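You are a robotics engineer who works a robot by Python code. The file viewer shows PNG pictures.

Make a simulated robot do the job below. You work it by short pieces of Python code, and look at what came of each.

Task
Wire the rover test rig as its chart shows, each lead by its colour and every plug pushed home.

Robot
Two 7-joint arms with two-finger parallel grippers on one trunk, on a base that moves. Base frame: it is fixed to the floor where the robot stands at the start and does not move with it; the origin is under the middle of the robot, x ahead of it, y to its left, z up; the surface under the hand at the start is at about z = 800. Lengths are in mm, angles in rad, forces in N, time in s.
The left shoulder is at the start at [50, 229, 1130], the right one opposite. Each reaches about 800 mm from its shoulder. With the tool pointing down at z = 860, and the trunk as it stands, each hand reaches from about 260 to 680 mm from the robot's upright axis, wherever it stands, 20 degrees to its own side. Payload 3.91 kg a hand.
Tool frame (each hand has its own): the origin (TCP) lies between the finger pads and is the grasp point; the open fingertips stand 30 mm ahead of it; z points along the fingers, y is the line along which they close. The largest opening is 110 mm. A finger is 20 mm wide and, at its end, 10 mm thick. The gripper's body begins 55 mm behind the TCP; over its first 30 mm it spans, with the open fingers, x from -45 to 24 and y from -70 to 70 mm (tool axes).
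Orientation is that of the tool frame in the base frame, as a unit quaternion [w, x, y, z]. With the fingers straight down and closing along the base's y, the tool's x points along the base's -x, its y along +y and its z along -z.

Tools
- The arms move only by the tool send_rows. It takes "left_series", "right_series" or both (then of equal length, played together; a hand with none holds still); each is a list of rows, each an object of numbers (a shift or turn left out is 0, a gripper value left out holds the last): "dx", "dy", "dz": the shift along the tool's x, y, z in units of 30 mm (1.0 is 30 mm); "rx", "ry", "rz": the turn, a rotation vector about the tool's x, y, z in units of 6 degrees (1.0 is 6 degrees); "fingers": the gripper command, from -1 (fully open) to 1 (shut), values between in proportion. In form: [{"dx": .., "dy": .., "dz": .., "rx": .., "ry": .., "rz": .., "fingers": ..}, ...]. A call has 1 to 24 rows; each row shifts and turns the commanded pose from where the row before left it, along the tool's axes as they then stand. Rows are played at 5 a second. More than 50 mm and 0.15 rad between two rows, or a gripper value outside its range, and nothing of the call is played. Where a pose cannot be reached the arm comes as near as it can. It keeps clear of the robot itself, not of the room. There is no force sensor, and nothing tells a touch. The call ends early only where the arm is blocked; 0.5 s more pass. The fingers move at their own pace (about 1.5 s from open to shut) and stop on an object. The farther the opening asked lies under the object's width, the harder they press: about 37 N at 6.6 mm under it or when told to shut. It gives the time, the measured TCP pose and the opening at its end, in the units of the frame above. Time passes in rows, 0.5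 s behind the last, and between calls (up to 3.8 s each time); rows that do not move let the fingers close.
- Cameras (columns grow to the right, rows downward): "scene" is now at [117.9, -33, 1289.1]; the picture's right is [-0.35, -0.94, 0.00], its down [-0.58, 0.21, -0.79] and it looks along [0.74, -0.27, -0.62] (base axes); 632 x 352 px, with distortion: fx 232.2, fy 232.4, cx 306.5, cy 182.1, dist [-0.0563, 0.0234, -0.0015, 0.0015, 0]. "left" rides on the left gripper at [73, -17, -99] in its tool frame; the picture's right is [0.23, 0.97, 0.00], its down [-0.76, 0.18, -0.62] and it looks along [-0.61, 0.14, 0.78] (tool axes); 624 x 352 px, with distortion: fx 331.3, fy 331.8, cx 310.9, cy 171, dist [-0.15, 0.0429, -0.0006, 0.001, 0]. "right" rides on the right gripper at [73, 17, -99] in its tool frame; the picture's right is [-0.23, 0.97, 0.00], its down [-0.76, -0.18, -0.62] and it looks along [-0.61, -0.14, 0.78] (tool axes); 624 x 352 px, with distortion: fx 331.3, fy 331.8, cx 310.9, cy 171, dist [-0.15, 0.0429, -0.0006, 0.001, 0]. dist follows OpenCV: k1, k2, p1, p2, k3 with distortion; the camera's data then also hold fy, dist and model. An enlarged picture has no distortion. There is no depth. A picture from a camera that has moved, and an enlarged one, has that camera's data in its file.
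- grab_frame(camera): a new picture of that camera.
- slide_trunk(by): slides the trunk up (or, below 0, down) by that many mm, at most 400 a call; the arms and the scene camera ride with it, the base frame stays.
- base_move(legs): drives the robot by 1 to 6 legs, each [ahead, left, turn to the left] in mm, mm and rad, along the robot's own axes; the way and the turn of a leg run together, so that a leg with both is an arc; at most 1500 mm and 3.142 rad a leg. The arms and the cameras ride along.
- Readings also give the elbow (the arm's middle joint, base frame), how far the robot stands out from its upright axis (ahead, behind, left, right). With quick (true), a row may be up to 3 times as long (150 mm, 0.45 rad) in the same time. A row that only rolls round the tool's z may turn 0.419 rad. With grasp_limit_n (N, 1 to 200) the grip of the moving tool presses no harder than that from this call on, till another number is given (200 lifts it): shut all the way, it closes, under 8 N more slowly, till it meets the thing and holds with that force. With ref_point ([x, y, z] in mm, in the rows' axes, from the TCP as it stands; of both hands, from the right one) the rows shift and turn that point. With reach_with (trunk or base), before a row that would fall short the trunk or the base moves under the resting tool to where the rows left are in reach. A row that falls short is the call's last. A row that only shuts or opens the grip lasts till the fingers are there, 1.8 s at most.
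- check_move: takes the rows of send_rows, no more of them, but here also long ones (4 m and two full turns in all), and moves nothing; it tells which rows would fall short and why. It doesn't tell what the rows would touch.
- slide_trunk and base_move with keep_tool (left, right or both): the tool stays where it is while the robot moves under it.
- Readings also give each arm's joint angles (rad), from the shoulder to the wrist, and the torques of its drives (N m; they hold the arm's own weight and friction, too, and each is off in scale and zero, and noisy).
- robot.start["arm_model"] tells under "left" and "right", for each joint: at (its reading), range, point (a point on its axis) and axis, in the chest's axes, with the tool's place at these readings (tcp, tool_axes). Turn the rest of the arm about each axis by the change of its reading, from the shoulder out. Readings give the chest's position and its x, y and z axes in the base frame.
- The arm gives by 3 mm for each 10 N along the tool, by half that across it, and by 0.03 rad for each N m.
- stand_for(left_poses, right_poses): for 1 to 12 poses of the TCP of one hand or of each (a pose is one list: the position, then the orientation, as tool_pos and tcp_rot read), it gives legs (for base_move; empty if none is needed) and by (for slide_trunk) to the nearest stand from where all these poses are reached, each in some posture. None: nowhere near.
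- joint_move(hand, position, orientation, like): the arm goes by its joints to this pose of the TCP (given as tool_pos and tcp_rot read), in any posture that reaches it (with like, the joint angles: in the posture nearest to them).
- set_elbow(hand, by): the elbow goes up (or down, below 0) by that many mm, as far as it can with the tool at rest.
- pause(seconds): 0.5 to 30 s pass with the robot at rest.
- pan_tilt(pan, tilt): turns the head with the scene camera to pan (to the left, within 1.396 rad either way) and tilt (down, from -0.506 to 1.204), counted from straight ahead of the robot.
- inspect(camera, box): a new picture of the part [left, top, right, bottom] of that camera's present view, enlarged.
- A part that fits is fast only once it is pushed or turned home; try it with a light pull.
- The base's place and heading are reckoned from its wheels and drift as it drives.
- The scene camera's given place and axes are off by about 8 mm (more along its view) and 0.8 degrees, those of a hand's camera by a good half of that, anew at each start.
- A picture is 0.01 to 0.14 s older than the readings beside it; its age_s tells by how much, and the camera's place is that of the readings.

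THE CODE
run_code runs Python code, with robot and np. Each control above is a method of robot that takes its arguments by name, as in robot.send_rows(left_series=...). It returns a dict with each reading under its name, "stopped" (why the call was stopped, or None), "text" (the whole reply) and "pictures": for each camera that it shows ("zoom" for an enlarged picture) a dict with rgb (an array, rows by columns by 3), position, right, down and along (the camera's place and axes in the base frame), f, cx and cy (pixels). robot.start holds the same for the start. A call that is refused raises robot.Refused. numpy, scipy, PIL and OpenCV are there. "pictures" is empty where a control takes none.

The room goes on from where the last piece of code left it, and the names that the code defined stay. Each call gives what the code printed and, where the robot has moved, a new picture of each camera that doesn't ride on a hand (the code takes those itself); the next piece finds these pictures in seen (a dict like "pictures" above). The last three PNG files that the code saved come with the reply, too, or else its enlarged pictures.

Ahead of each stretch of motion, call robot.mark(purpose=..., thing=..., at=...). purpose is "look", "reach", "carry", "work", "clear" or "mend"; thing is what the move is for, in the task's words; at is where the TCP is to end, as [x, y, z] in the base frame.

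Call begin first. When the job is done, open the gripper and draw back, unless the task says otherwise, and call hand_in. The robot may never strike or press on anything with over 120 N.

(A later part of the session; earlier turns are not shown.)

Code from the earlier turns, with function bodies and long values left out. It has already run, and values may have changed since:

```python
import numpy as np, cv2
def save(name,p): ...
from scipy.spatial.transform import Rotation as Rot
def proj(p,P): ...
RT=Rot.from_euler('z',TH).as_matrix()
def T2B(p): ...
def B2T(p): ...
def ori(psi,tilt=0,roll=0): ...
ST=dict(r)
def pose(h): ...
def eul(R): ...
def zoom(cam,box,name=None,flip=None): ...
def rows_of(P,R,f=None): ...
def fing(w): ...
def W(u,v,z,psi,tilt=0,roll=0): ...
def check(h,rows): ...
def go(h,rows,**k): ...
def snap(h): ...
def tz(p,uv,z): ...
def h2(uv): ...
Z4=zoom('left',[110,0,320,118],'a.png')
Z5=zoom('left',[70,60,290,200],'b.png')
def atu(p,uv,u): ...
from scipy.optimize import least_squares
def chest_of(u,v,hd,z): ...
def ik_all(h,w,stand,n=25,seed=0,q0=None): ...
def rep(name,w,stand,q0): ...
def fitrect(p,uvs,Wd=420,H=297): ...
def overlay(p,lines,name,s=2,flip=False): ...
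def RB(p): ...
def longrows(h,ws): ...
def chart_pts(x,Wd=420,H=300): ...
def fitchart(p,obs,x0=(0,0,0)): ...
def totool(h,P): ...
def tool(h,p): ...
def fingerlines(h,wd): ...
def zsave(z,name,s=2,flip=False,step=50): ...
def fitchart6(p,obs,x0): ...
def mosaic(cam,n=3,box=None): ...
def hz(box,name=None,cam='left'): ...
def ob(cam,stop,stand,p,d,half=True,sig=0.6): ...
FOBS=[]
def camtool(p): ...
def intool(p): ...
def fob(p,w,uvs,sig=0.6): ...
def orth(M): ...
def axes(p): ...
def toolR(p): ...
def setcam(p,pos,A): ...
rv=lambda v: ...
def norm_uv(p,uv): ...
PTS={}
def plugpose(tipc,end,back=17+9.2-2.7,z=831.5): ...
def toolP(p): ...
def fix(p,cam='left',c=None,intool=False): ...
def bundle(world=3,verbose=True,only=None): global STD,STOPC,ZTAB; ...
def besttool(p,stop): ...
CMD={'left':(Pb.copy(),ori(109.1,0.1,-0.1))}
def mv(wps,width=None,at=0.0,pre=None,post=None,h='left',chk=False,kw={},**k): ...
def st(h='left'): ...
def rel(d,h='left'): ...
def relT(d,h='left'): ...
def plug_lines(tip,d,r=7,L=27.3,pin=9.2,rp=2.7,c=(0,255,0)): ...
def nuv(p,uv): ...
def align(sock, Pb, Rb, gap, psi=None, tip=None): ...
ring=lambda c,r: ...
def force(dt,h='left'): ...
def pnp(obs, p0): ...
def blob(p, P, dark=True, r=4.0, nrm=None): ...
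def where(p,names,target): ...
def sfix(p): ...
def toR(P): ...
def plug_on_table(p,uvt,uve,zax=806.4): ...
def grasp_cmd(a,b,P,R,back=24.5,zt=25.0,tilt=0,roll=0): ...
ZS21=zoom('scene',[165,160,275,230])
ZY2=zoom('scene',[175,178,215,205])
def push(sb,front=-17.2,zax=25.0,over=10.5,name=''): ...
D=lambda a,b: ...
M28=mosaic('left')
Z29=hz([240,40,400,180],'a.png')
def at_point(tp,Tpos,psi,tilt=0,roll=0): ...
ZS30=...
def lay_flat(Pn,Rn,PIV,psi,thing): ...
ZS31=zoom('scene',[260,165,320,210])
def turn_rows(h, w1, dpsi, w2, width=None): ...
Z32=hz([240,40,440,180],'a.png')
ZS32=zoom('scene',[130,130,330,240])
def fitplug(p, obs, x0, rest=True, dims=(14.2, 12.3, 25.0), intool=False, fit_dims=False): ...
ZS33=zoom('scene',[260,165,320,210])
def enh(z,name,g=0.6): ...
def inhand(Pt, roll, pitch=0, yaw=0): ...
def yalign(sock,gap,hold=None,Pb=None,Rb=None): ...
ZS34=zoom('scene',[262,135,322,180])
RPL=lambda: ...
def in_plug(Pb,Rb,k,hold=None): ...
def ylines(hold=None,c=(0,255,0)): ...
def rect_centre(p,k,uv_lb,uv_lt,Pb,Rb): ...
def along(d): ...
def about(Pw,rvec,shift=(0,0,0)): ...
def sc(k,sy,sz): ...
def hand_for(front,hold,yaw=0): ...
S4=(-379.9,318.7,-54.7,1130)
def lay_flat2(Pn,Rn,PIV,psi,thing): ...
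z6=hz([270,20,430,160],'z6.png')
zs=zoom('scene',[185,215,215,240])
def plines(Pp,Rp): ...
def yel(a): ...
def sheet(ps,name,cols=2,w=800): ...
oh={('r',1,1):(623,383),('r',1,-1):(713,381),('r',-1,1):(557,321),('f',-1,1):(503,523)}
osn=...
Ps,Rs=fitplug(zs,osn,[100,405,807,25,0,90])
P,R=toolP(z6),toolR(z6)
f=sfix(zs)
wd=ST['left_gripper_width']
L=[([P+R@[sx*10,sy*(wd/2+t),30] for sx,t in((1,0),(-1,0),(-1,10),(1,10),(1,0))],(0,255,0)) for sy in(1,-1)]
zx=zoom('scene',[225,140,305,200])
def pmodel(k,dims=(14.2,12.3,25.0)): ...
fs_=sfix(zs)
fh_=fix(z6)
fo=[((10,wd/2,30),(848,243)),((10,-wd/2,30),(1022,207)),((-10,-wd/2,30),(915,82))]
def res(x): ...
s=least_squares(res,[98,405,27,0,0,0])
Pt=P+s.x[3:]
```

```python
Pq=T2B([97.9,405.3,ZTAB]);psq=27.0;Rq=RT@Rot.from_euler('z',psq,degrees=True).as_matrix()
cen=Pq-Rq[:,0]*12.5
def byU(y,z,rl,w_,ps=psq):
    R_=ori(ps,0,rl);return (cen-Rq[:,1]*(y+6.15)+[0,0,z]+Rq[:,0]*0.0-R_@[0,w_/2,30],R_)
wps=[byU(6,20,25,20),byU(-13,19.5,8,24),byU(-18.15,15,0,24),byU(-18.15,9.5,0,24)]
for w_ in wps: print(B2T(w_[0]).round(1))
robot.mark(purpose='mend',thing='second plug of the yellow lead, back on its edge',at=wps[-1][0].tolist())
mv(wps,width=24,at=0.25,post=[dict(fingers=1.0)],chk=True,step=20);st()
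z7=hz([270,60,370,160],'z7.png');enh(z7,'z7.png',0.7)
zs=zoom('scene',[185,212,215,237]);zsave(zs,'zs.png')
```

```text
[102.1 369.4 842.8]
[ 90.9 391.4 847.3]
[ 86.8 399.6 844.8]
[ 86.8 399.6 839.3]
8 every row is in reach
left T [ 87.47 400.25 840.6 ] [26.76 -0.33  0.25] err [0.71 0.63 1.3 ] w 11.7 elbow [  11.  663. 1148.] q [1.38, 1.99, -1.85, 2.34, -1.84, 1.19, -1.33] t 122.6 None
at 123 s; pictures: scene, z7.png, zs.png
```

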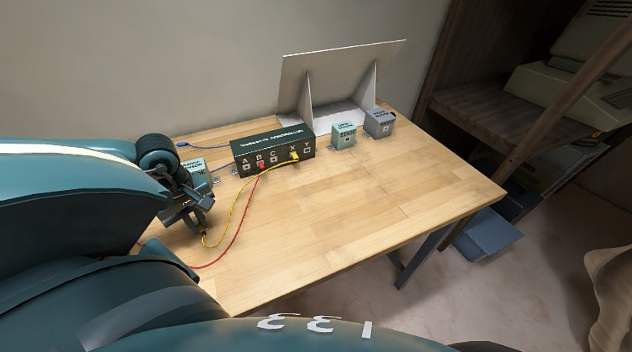

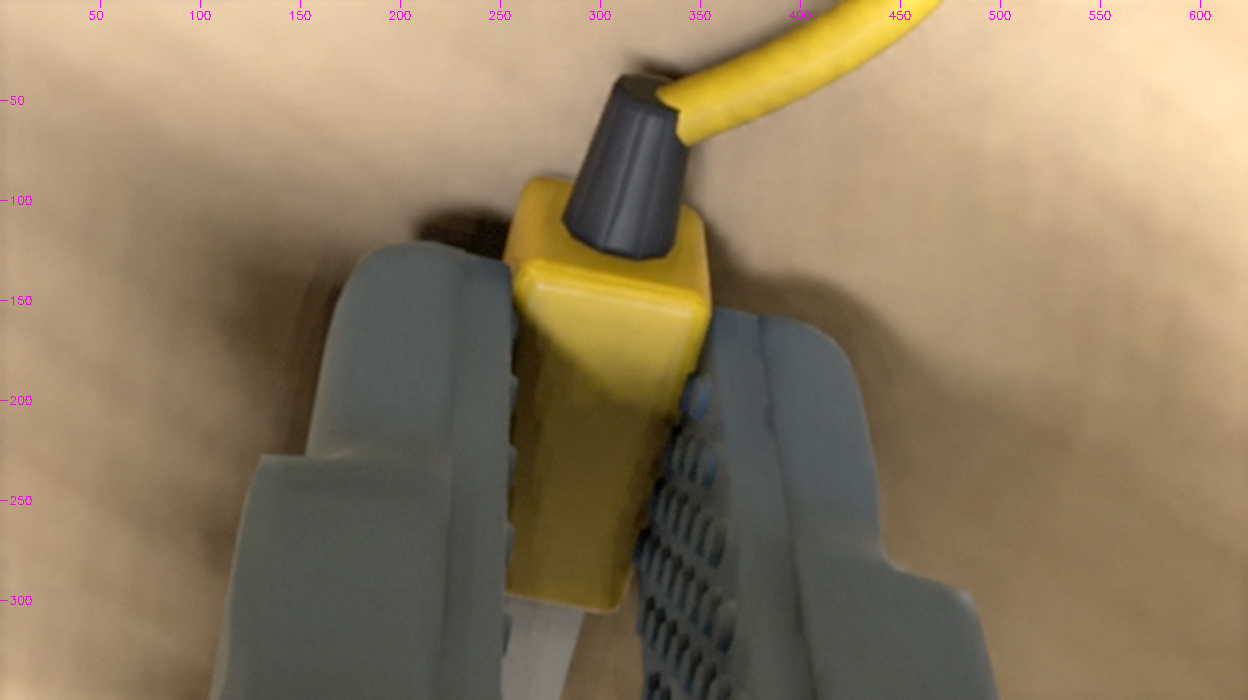

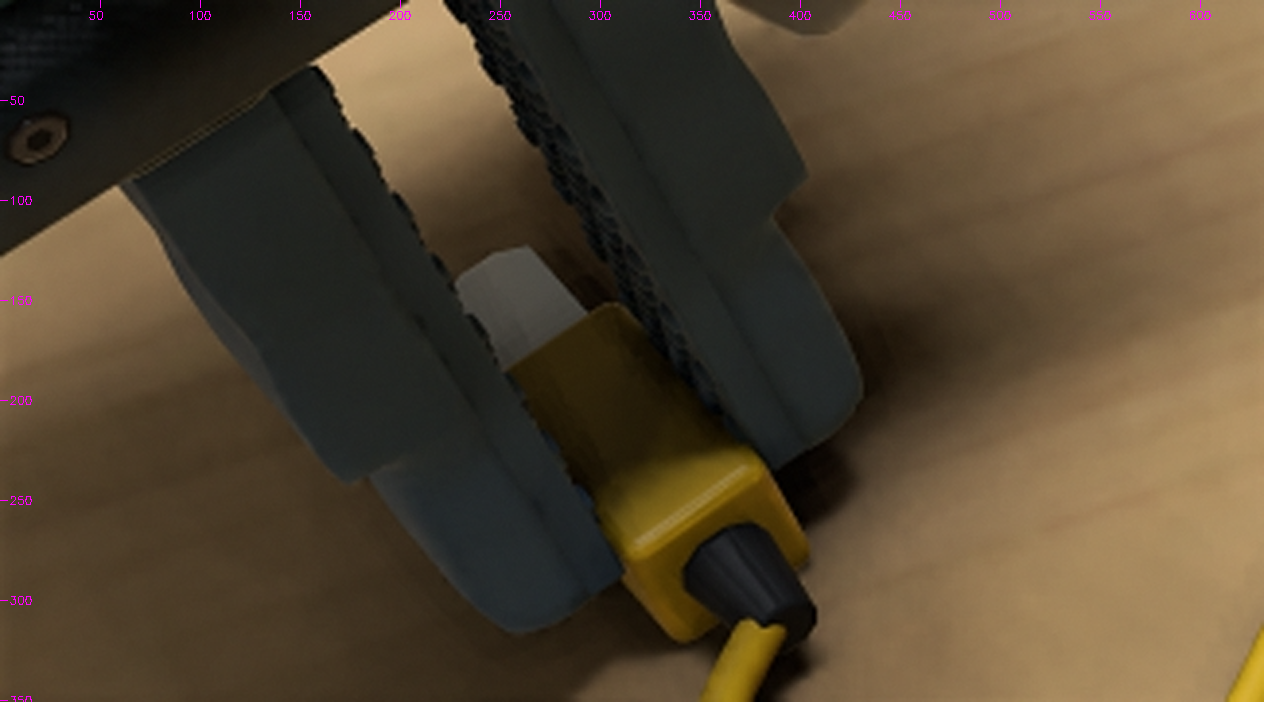

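```python
obs={('r',1,1):(529,268),('r',1,-1):(707,298),('f',1,-1):(617,609),('r',-1,1):(530,180),('r',-1,-1):(697,210)}
Ph,Rh=fitplug(z7,obs,[-13,0,32,180,0,-90],intool=True);print('centre',Ph-Rh[:,0]*12.5)
PSL=-46;PIV=np.array([0,-6.15,40.0])
lay=at_point(PIV,[125,-10,800+12],PSL,0,44)
wps=[W(80,375,895,22),W(48,290,945,8),W(38,175,945,-12,0,12),at_point(PIV,[80,50,868],-36,0,33),lay]
q=ST['left_joint angles']
for w_ in wps: q=rep('',w_,S4,q)
q=rep('regrip',W(120,-15,831,PSL),S4,q)
for t in (0,6,10,14): rep(f'EDGE tilt {t}',at_point([-16.7,0,23.5],B2T(PTS['E'])+[10,0,0],3.45,t,0),S4,q)
mv(wps,chk='only',step=35)
```

```text
plug [-12.27   0.08  31.3  179.17   1.23 -89.74] res [ 0.1 -1.2 -0.3  1.5  1.1  0.   0.  -1.1 -0.9  0.8]
centre [ 0.22 -0.1  31.57]
 [([0.78, 2.01, -1.18, 2.43, -1.62, 1.12, -1.31], [26.0, 639.0, 1218.0], np.float64(0.09))]
 [([0.15, 1.86, -0.25, 2.45, -1.46, 1.29, -1.24], [83.0, 577.0, 1216.0], np.float64(0.06))]
 [([-0.84, 2.33, 0.68, 2.11, -1.24, 1.29, -1.4], [114.0, 391.0, 1267.0], np.float64(0.23))]
 []
 []
regrip []
EDGE tilt 0 []
EDGE tilt 6 []
EDGE tilt 10 []
EDGE tilt 14 []
17 every row is in reach
at 123 s; pictures: scene
```

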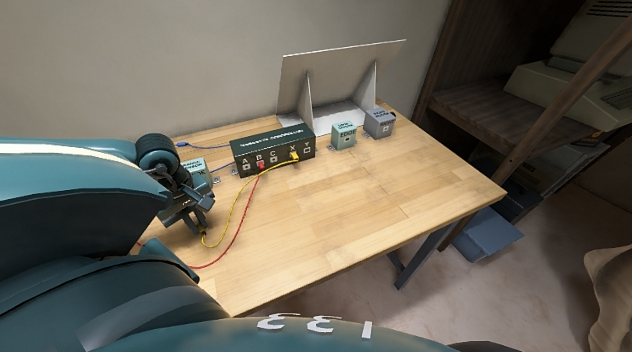

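```python
qX=[1.54, 0.99, -1.77, 1.41, -1.55, 1.34, -1.71]
q=rep('lay',lay,S4,qX)
q=rep('regrip',W(120,-15,831,PSL),S4,qX)
q=rep('regrip tilt',W(120,-15,831,PSL,12),S4,qX)
for t in (0,6,10,14,18,-10): rep(f'EDGE tilt {t}',at_point([-16.7,0,23.5],B2T(PTS['E'])+[10,0,0],3.45,t,0),S4,qX)
print(ori(0,10)[:,2],RT.T@ori(0,10)[:,2])
```

```text
lay [([1.5, 0.06, -2.09, 0.81, -1.73, 1.75, -2.23], [16.0, 159.0, 1099.0], np.float64(0.26))]
regrip [([1.43, 0.57, -1.69, 1.22, -1.62, 1.35, -2.33], [114.0, 278.0, 1089.0], np.float64(0.66))]
regrip tilt [([1.41, 0.66, -1.69, 1.44, -1.85, 1.22, -2.14], [125.0, 304.0, 1087.0], np.float64(0.78))]
EDGE tilt 0 []
EDGE tilt 6 []
EDGE tilt 10 [([1.44, 0.16, -1.6, 0.25, -1.72, 1.35, -2.01], [37.0, 177.0, 1088.0], np.float64(0.21))]
EDGE tilt 14 [([1.44, 0.24, -1.65, 0.45, -1.77, 1.33, -1.87], [56.0, 195.0, 1089.0], np.float64(0.42))]
EDGE tilt 18 [([1.45, 0.28, -1.68, 0.57, -1.83, 1.32, -1.77], [64.0, 203.0, 1090.0], np.float64(0.53))]
EDGE tilt -10 []
[ 0.16 -0.06 -0.98] [ 0.17 -0.   -0.98]
at 123 s; pictures: none, as the robot has not moved
```

```python
robot.mark(purpose='carry',thing='second plug of the yellow lead',at=lay[0].tolist())
mv(wps,step=35);st()
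m3=mosaic('left',2);save('m2.png',m3['rgb'])
z8=hz([270,50,370,150])
zs=zoom('scene',[230,120,400,250]);zsave(zs,'zs.png')
```

```text
left T [106.2  -25.04 844.1 ] [-46.26  -0.1   43.71] err [-1.99  1.18 -0.95] w 11.7 elbow [  14.  158. 1101.] q [1.52, 0.07, -2.12, 0.84, -1.69, 1.74, -2.23] t 126.6 None
at 127 s; pictures: scene, m2.png, zs.png
```

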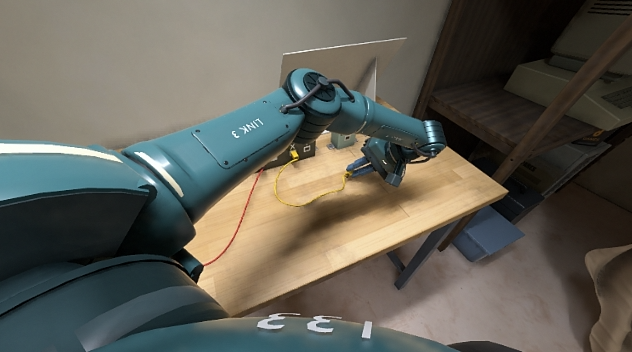

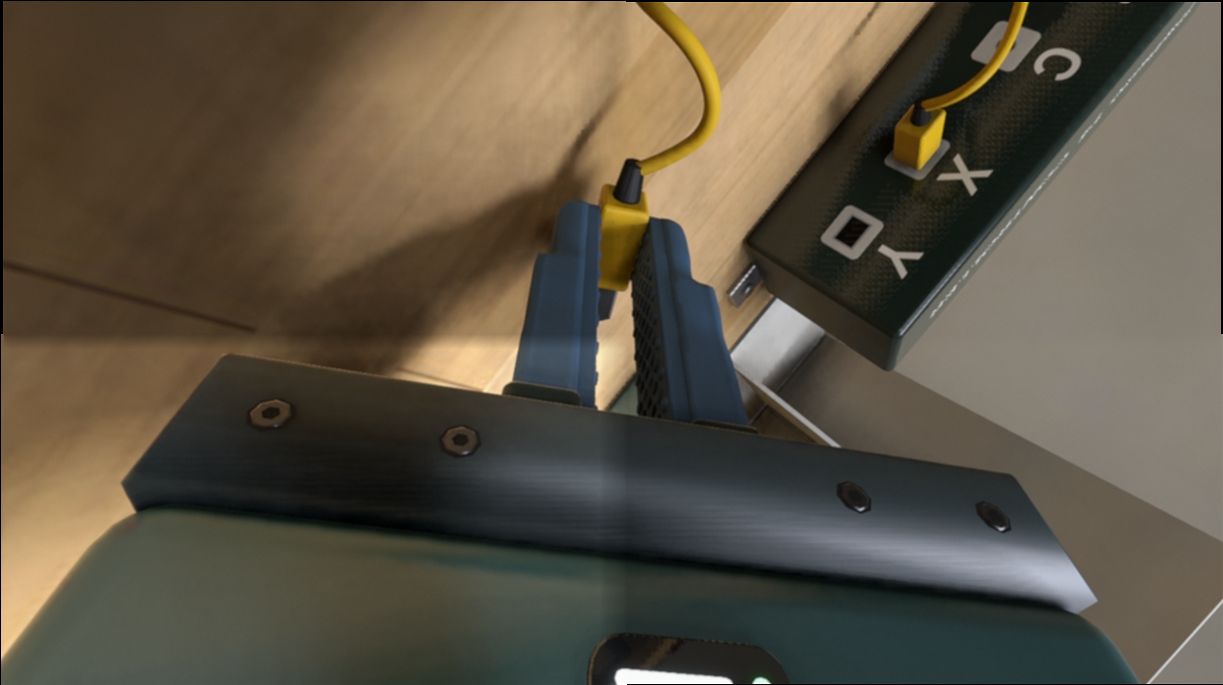

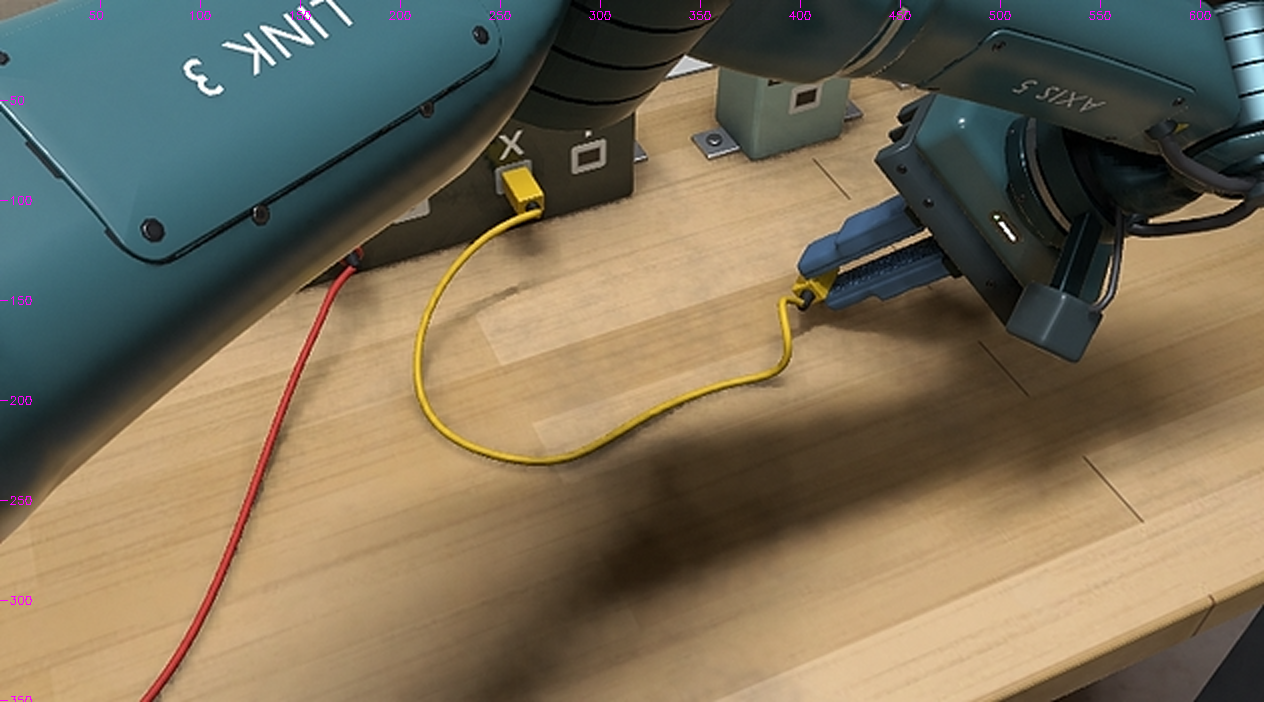

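```python
zA=hz([360,90,470,170],'zA.png');enh(zA,'zA.png',0.6)
zB=hz([450,0,550,100]);enh(zB,'zB.png',0.6)
zs2=zoom('scene',[335,162,365,186]);zsave(zs2,'zs.png')
```

```text
at 127 s; pictures: zA.png, zB.png, zs.png
```

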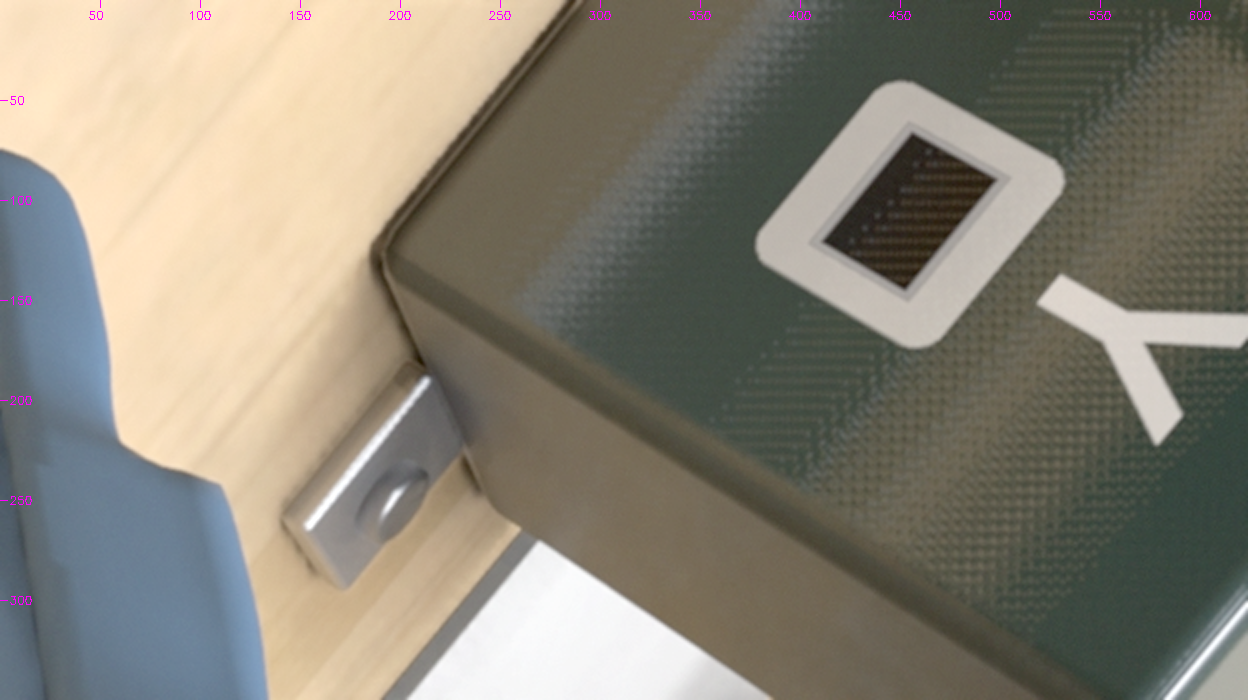

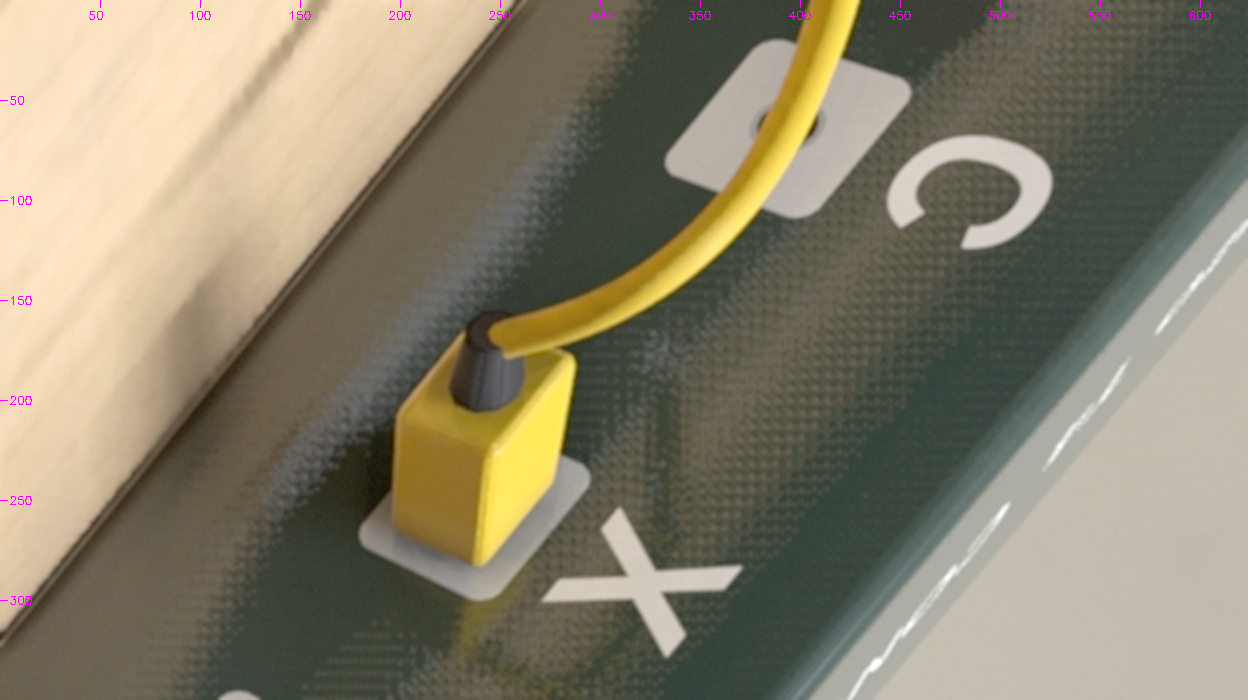

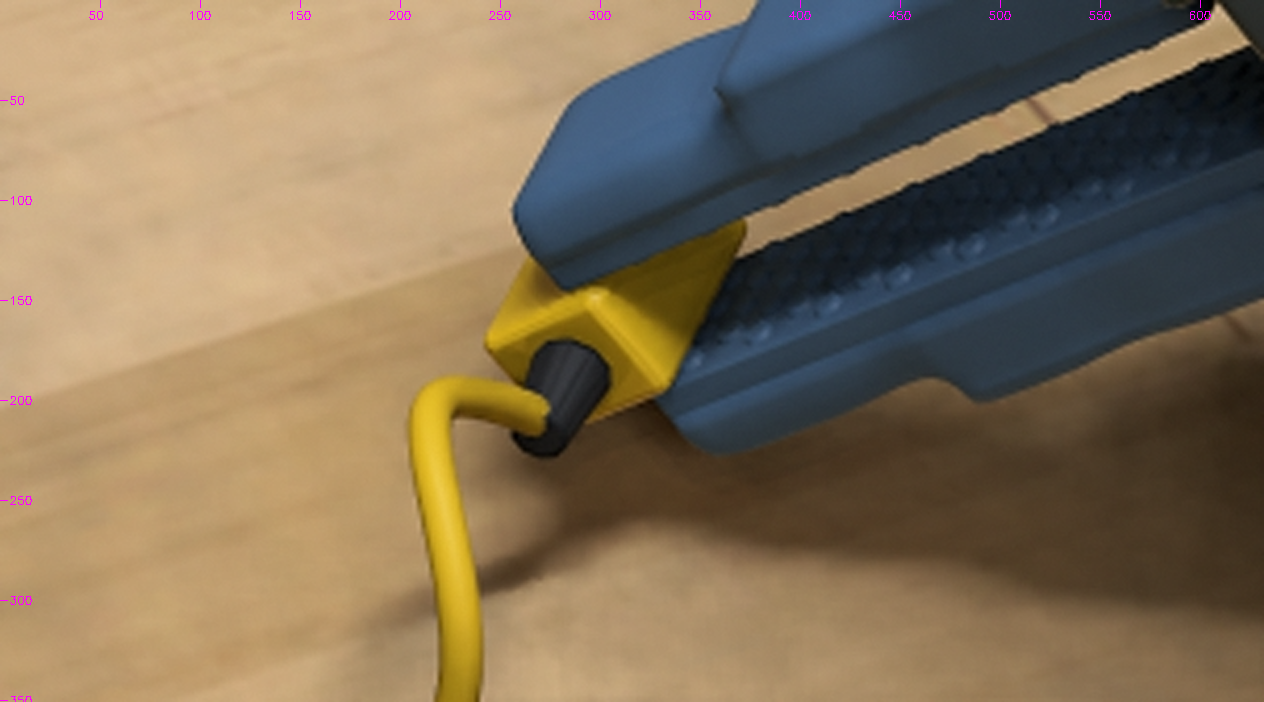

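```python
Pb,Rb=pnp([(zA,'Y',h2((910,211))),(zB,'C',h2((788,124))),(zA,'sCR',h2((403,508)))],zA)
print(B2T(Pb),eul(Rb),'cmd',B2T(CMD['left'][0]),'read',B2T(toolP(zA)))
PIV=np.array([0,-6.15,39.6]);print('pivot',(Pb+Rb@PIV)[2]-ZTAB,'finger',(Pb+Rb@[0,-16,30])[2]-ZTAB)
```

```text
pnp [-0.08 -0.57  0.32  0.03  0.27  1.59] [ 1.6  0.6  0.   0.7 -2.  -1.2]
[106.09 -25.63 844.49] [-46.45  -0.19  43.72] cmd [108.19 -26.23 845.05] read [105.98 -25.07 844.17]
pivot 11.821836026987057 finger 11.951256977942535
at 127 s; pictures: none, as the robot has not moved
```

```python
Pc,Rc=CMD['left'];off=Pc-Pb;dR=Rc@Rb.T
piv=Pb+Rb@PIV;piv[2]=ZTAB-0.4
psb=eul(Rb)[0];side=-(RT@Rot.from_euler('z',psb,degrees=True).as_matrix())[:,1]
def byU2(y,z,rl,w_):
    R_=ori(psb,0,rl);return (piv+side*y+[0,0,z]-R_@[0,w_/2,30]+off,dR@R_)
w0=(piv-Rb@PIV+off,Rc)
robot.mark(purpose='carry',thing='second plug of the yellow lead',at=w0[0].tolist())
mv([w0],n=2);st()
ws=[byU2(-1.3,15.9,41.5,14.0),byU2(1.0,15.8,39.3,15),byU2(4.5,15.2,37,15),byU2(8.2,14.1,33.5,15),byU2(11,13.3,31,15)]
rows=rows_of(np.array([w0[0]]+[w[0] for w in ws]),np.array([Rc]+[w[1] for w in ws]));rows[1]['fingers']=fing(15.2)
robot.mark(purpose='work',thing='second plug of the yellow lead, tipped onto its flat side',at=ws[-1][0].tolist())
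r=go('left',rows);CMD['left']=pose('left') if r['stopped'] else ws[-1];st()
z9=hz([270,40,400,160]);enh(z9,'z9.png',0.7)
zs=zoom('scene',[330,162,364,188]);zsave(zs,'zs.png')
```

```text
left T [107.29 -26.05 833.2 ] [-46.17  -0.12  43.82] err [-0.91  0.18  0.38] w 11.7 elbow [  13.  153. 1096.] q [1.5, 0.06, -2.13, 0.8, -1.7, 1.72, -2.23] t 127.3 None
left T [ 99.76 -32.44 835.7 ] [-46.42  -0.17  31.18] err [-1.13  0.55  0.59] w 14.9 elbow [  42.  181. 1109.] q [1.54, 0.17, -2.03, 0.94, -1.65, 1.61, -2.21] t 128.7 None
at 129 s; pictures: scene, z9.png, zs.png
```

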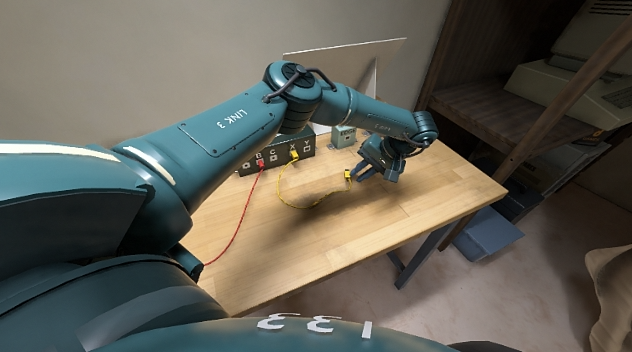

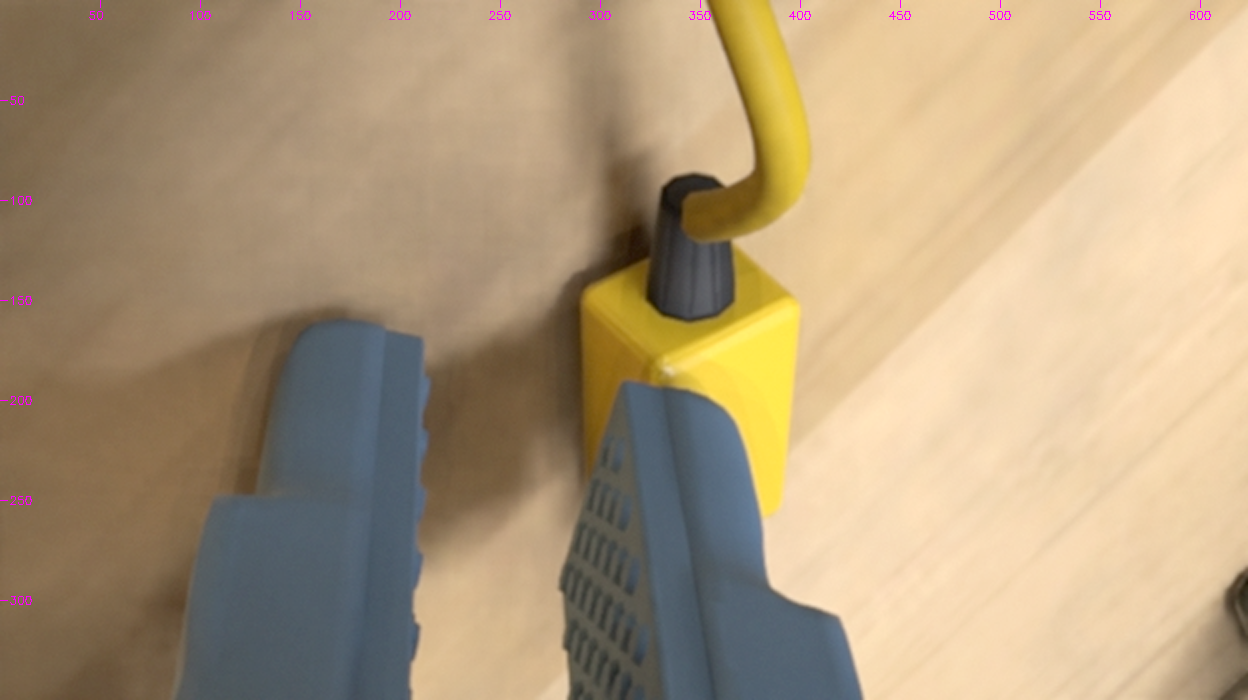

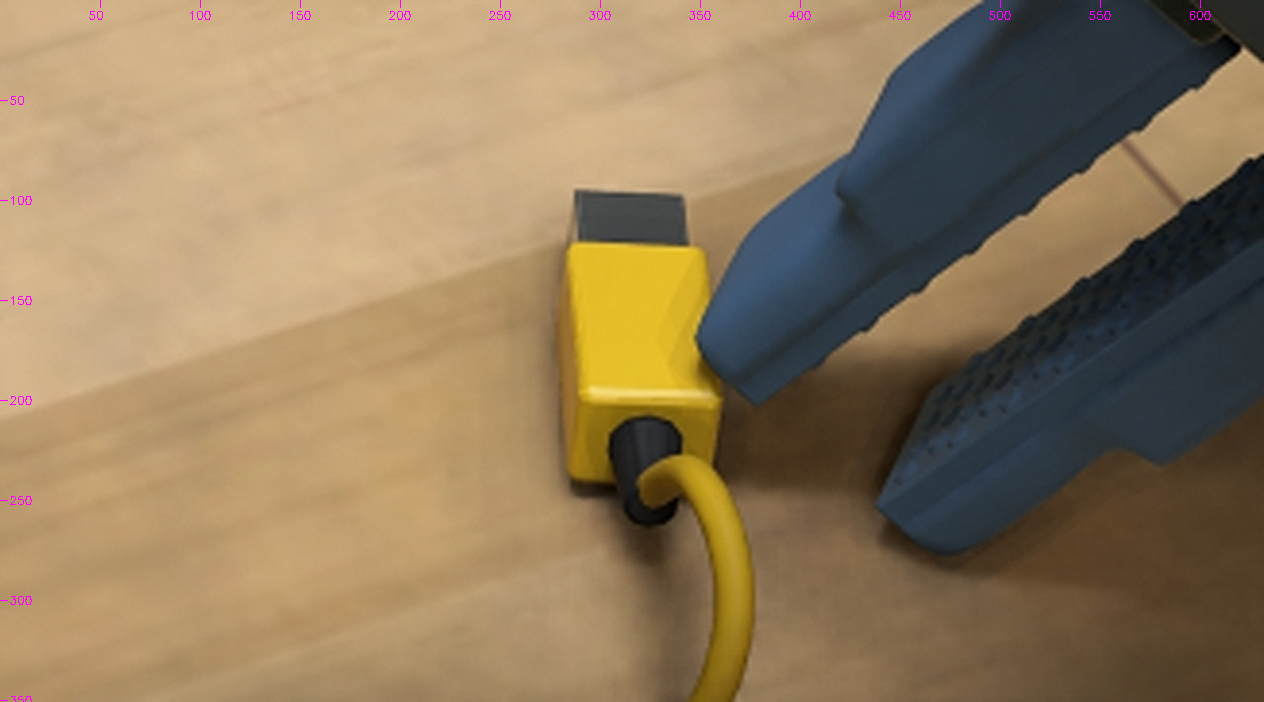

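```python
osn={('r',1,1):(582,401),('r',-1,1):(718,404),('f',1,1):(570,246),('f',-1,1):(702,250),('r',1,-1):(573,477)}
Ps,Rs=fitplug(zs,osn,[130,-20,806,-25,0,0])
Ps2,Rs2=fitplug(zs,osn,[130,-20,806,-25,0,0],rest=False)
oh={('r',-1,-1):(585,295),('r',-1,1):(661,371),('r',1,1):(797,304),('f',1,1):(777,511)}
Pp,Rp=fitplug(z9,oh,[130,-20,806,-25,0,0])
Pp2,Rp2=fitplug(z9,oh,[130,-20,806,-25,0,0],rest=False)
overlay(sfix(zs),ylines((Ps,Rs)),'zs2.png');overlay(fix(z9),ylines((Pp,Rp)),'z9o.png')
```

```text
plug [136.11 -11.79 806.02 -23.98   2.01  -0.62] res [ 1.1 -0.9 -1.2 -0.   1.2 -0.6 -0.9 -0.4 -0.1  1.8 -0.   0.7]
plug [135.59 -11.45 806.55 -24.     2.17  -0.62] res [ 1.1 -1.  -1.2 -0.1  1.1 -0.5 -0.9 -0.3 -0.1  1.9]
plug [136.52 -10.33 806.09 -24.81   3.07  -0.46] res [-0.1  0.   0.7 -0.8 -1.   1.   0.3 -0.4  0.3  1. ]
plug [135.09 -10.56 807.15 -24.7    3.5   -0.58] res [-0.7 -0.4  0.7 -0.4 -0.4  0.9  0.4 -0.1]
at 129 s; pictures: zs2.png, z9o.png
```

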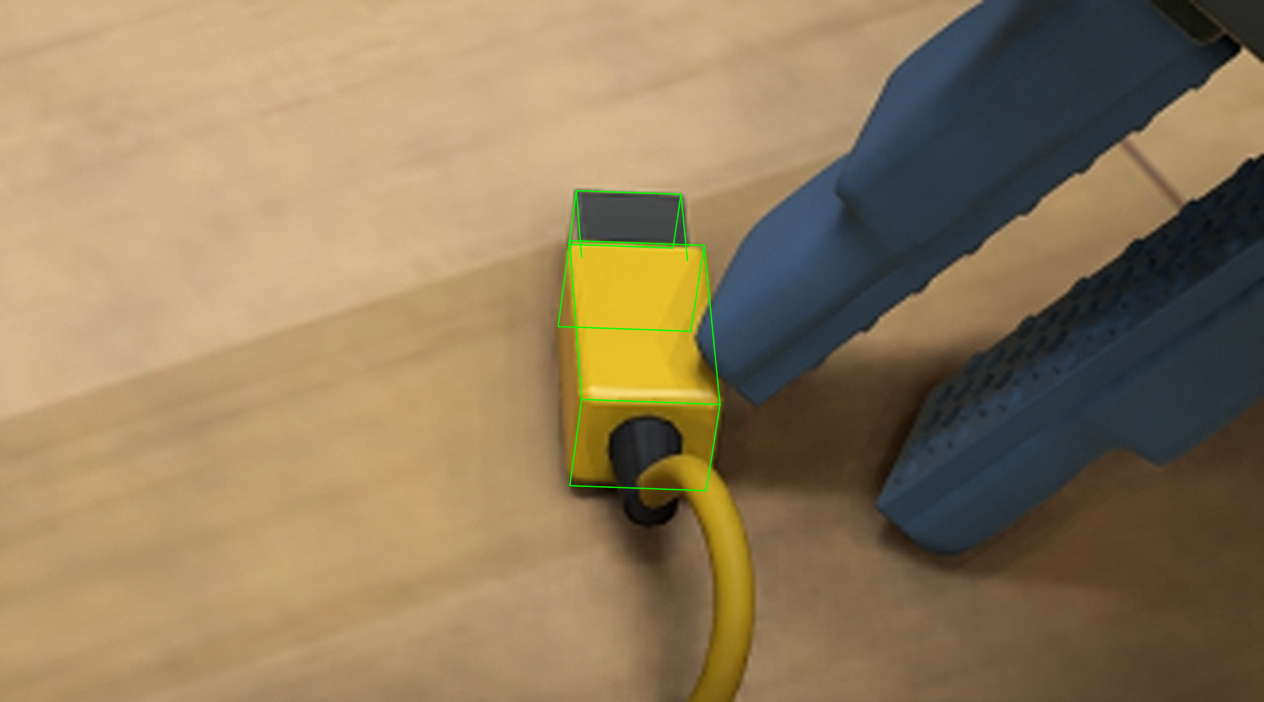

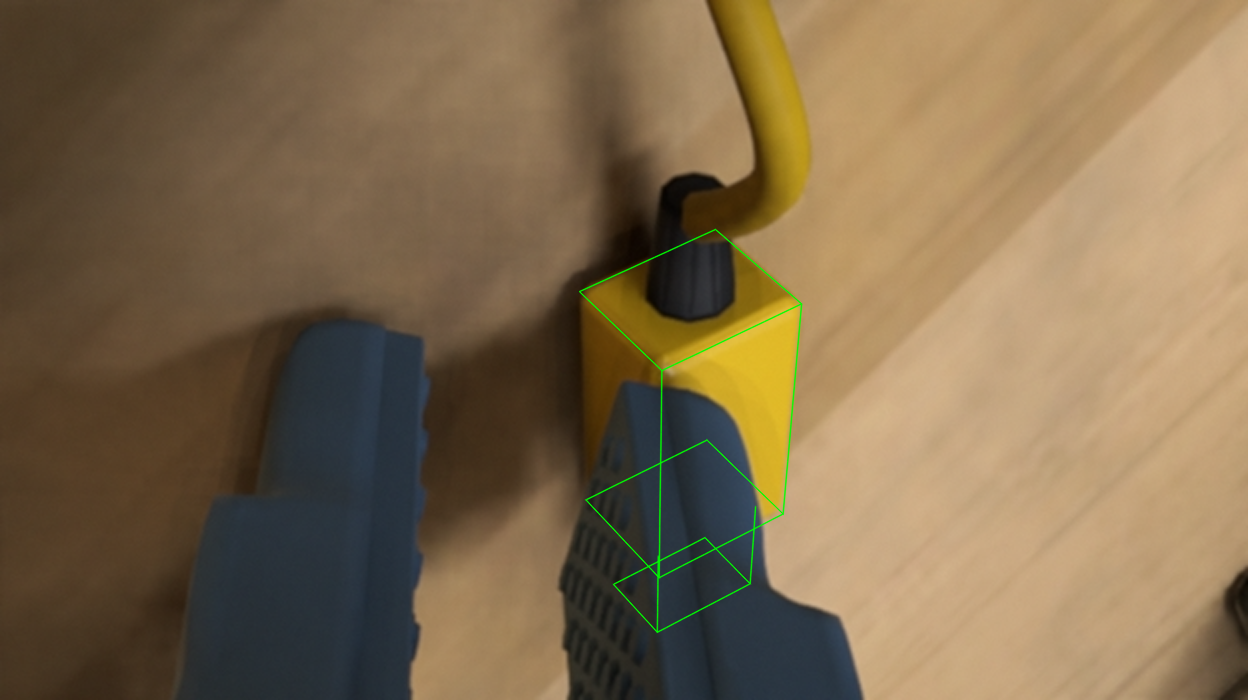

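```python
Pq=T2B([136.4,-11.0,ZTAB]);psq=-24.4;Rq=RT@Rot.from_euler('z',psq,degrees=True).as_matrix()
Pc,Rc=CMD['left'];print('now',Rq.T@(Pc+Rc@[0,0,30]-Pq))
def bymid(m,ps,tl,rl):
    R_=ori(ps,tl,rl);return (Pq+Rq@np.array(m,float)-R_@[0,0,30]+np.array([0.5,0,0]),R_)
wps=[bymid((-13.5,-13,17),-39,4,21),bymid((-14,-2.5,19),-27,11,5),bymid((-14.5,0,12),psq,13,0),bymid((-14.5,0,3.3),psq,13,0)]
robot.mark(purpose='reach',thing='second plug of the yellow lead, across its width',at=wps[-1][0].tolist())
mv(wps,width=26,at=0.2,post=[dict(fingers=1.0)],chk=True,step=18);st()
z10=hz([265,55,375,165]);enh(z10,'z10.png',0.7)
zs=zoom('scene',[330,160,364,186]);zsave(zs,'zs.png')
```

```text
now [-17.43 -20.25   9.67]
8 every row is in reach
left T [115.85  -1.43 831.1 ] [-24.59  12.64   0.23] err [-1.67  0.63 -1.23] w 13.7 elbow [ 122.  294. 1120.] q [1.57, 0.64, -1.93, 1.48, -1.77, 1.19, -1.69] t 131.0 None
at 131 s; pictures: scene, z10.png, zs.png
```

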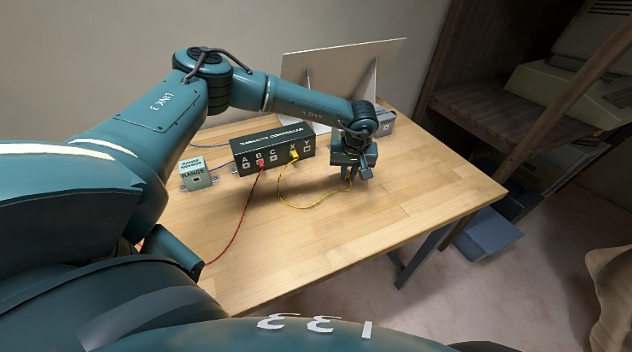

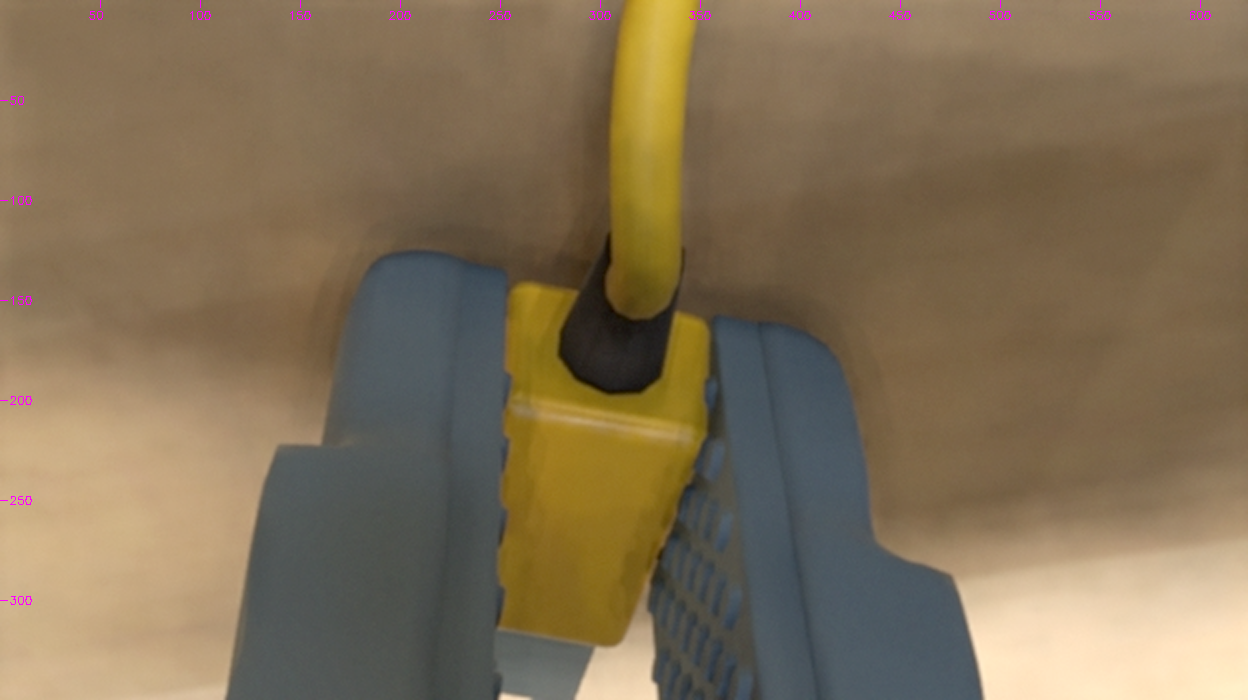

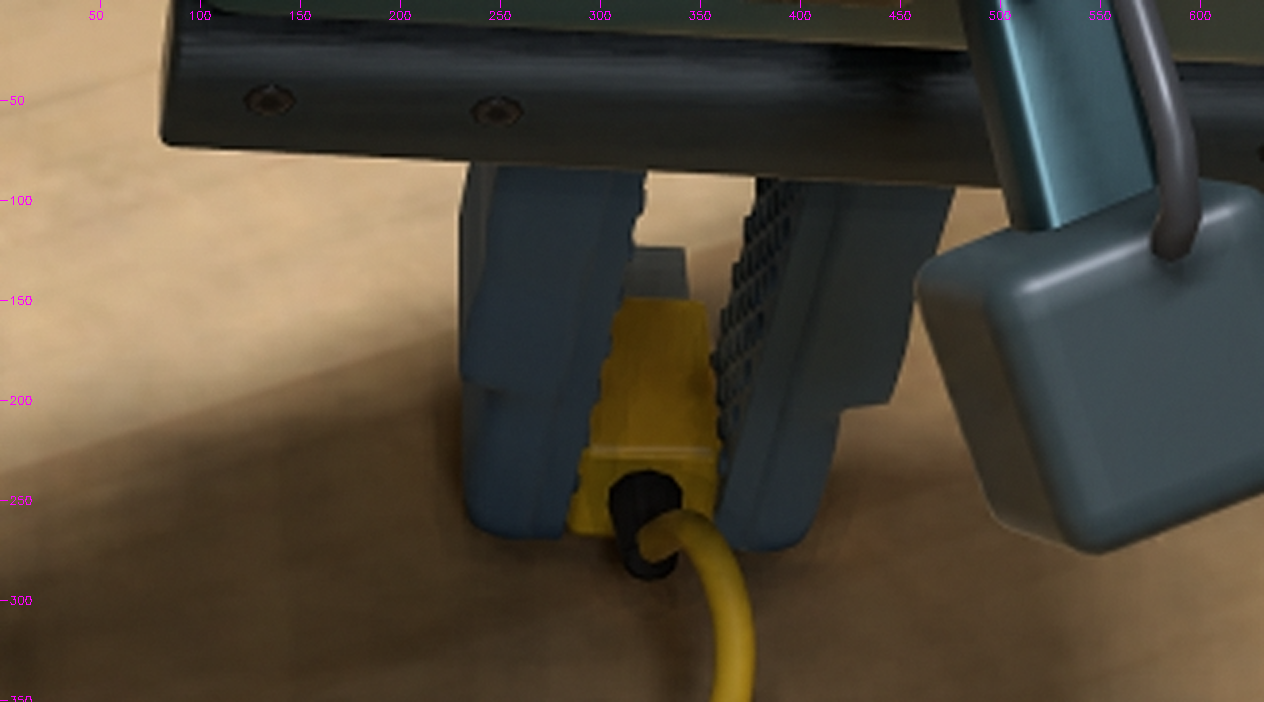

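```python
z10=hz([275,90,355,175]);enh(z10,'z10.png',0.6)
```

```text
at 131 s; pictures: z10.png
```

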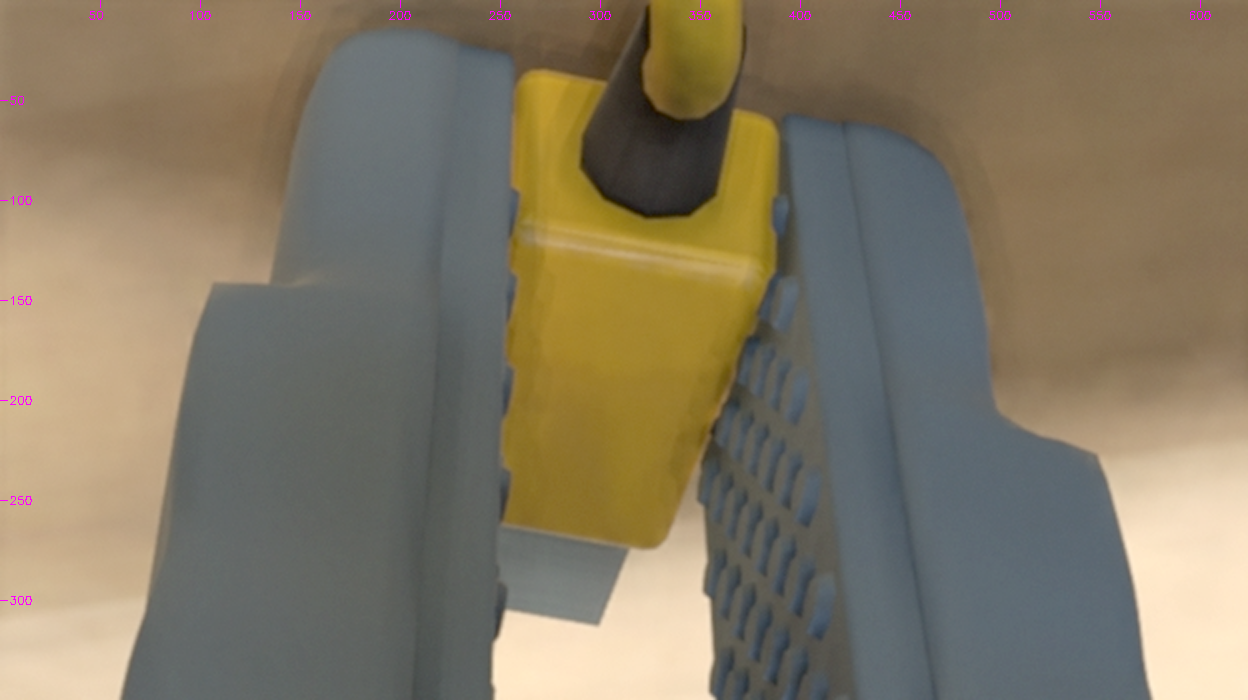

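```python
obs={('r',-1,-1):(522,72),('r',1,-1):(774,119),('r',-1,1):(512,229),('r',1,1):(770,270),('f',1,1):(660,546),('t',1,1):(598,625)}
Ph,Rh=fitplug(z10,obs,[-15,0,24,180,-15,180],intool=True)
e=Rot.from_matrix(np.diag([-1.,1,-1])@Rh).as_euler('ZYX',degrees=True);print('in hand yaw,pitch,roll',e,Ph)
Pp,Rp=fitplug(z10,obs,[136,-11,806,-24,2,0])
P,R=toolP(z10),toolR(z10);print('from table: front in tool',R.T@(Pp-P),Rot.from_matrix(np.diag([-1.,1,-1])@R.T@Rp).as_euler('ZYX',degrees=True),eul(R))
```

```text
plug [-13.87  -0.31  26.85 179.48 -15.94 178.91] res [ 1.5 -0.9 -2.6 -1.5  0.9 -0.4 -0.4  1.9 -0.1  1.2  0.6 -0.1]
in hand yaw,pitch,roll [ 0.52 15.94 -1.09] [-13.87  -0.31  26.85]
plug [135.3   -9.97 806.63 -24.01   2.68  -0.87] res [ 2.4  0.4 -3.6 -0.4  1.9 -1.  -1.4  1.1 -0.2  0.1  0.9 -0.8  1.9  0.9]
from table: front in tool [-15.04   0.01  28.62] [ 0.55 15.4  -0.96] [-24.55  12.72   0.22]
at 131 s; pictures: none, as the robot has not moved
```

```python
HOLD3=inhand((-15.2,-0.1,28.8),0,15.6,0)
print(HOLD3[1].round(2),Rh.round(2))
w=yalign(PTS['E'],14,HOLD3);print(B2T(w[0]),eul(w[1]))
wps=[W(122,-8,852,-21,13),W(160,-52,869,-4,15),w]
robot.mark(purpose='carry',thing='second plug of the yellow lead to the EDGE SENSOR',at=w[0].tolist())
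mv(wps,chk=True,step=25);st();tq0=np.array(ST['left_joint torques'])
m4=mosaic('left',2);save('m2.png',m4['rgb'])
z11=hz([275,120,345,195]);enh(z11,'z11.png',0.6)
zs=zoom('scene',[315,115,375,165]);zsave(zs,'zs.png')
```

```text
[[-0.96  0.   -0.27]
 [ 0.    1.    0.  ]
 [ 0.27  0.   -0.96]] [[-0.96  0.01 -0.27]
 [ 0.01  1.    0.02]
 [ 0.27  0.02 -0.96]]
[198.5  -68.83 863.21] [ 3.45 15.6   0.  ]
7 every row is in reach
left T [197.94 -68.91 862.4 ] [ 3.08 15.55  0.08] err [-0.56 -0.09 -0.81] w 13.7 elbow [  73.  212. 1113.] q [1.53, 0.33, -1.85, 0.77, -1.66, 1.32, -1.64] t 132.8 None
at 133 s; pictures: scene, m2.png, z11.png, zs.png
```

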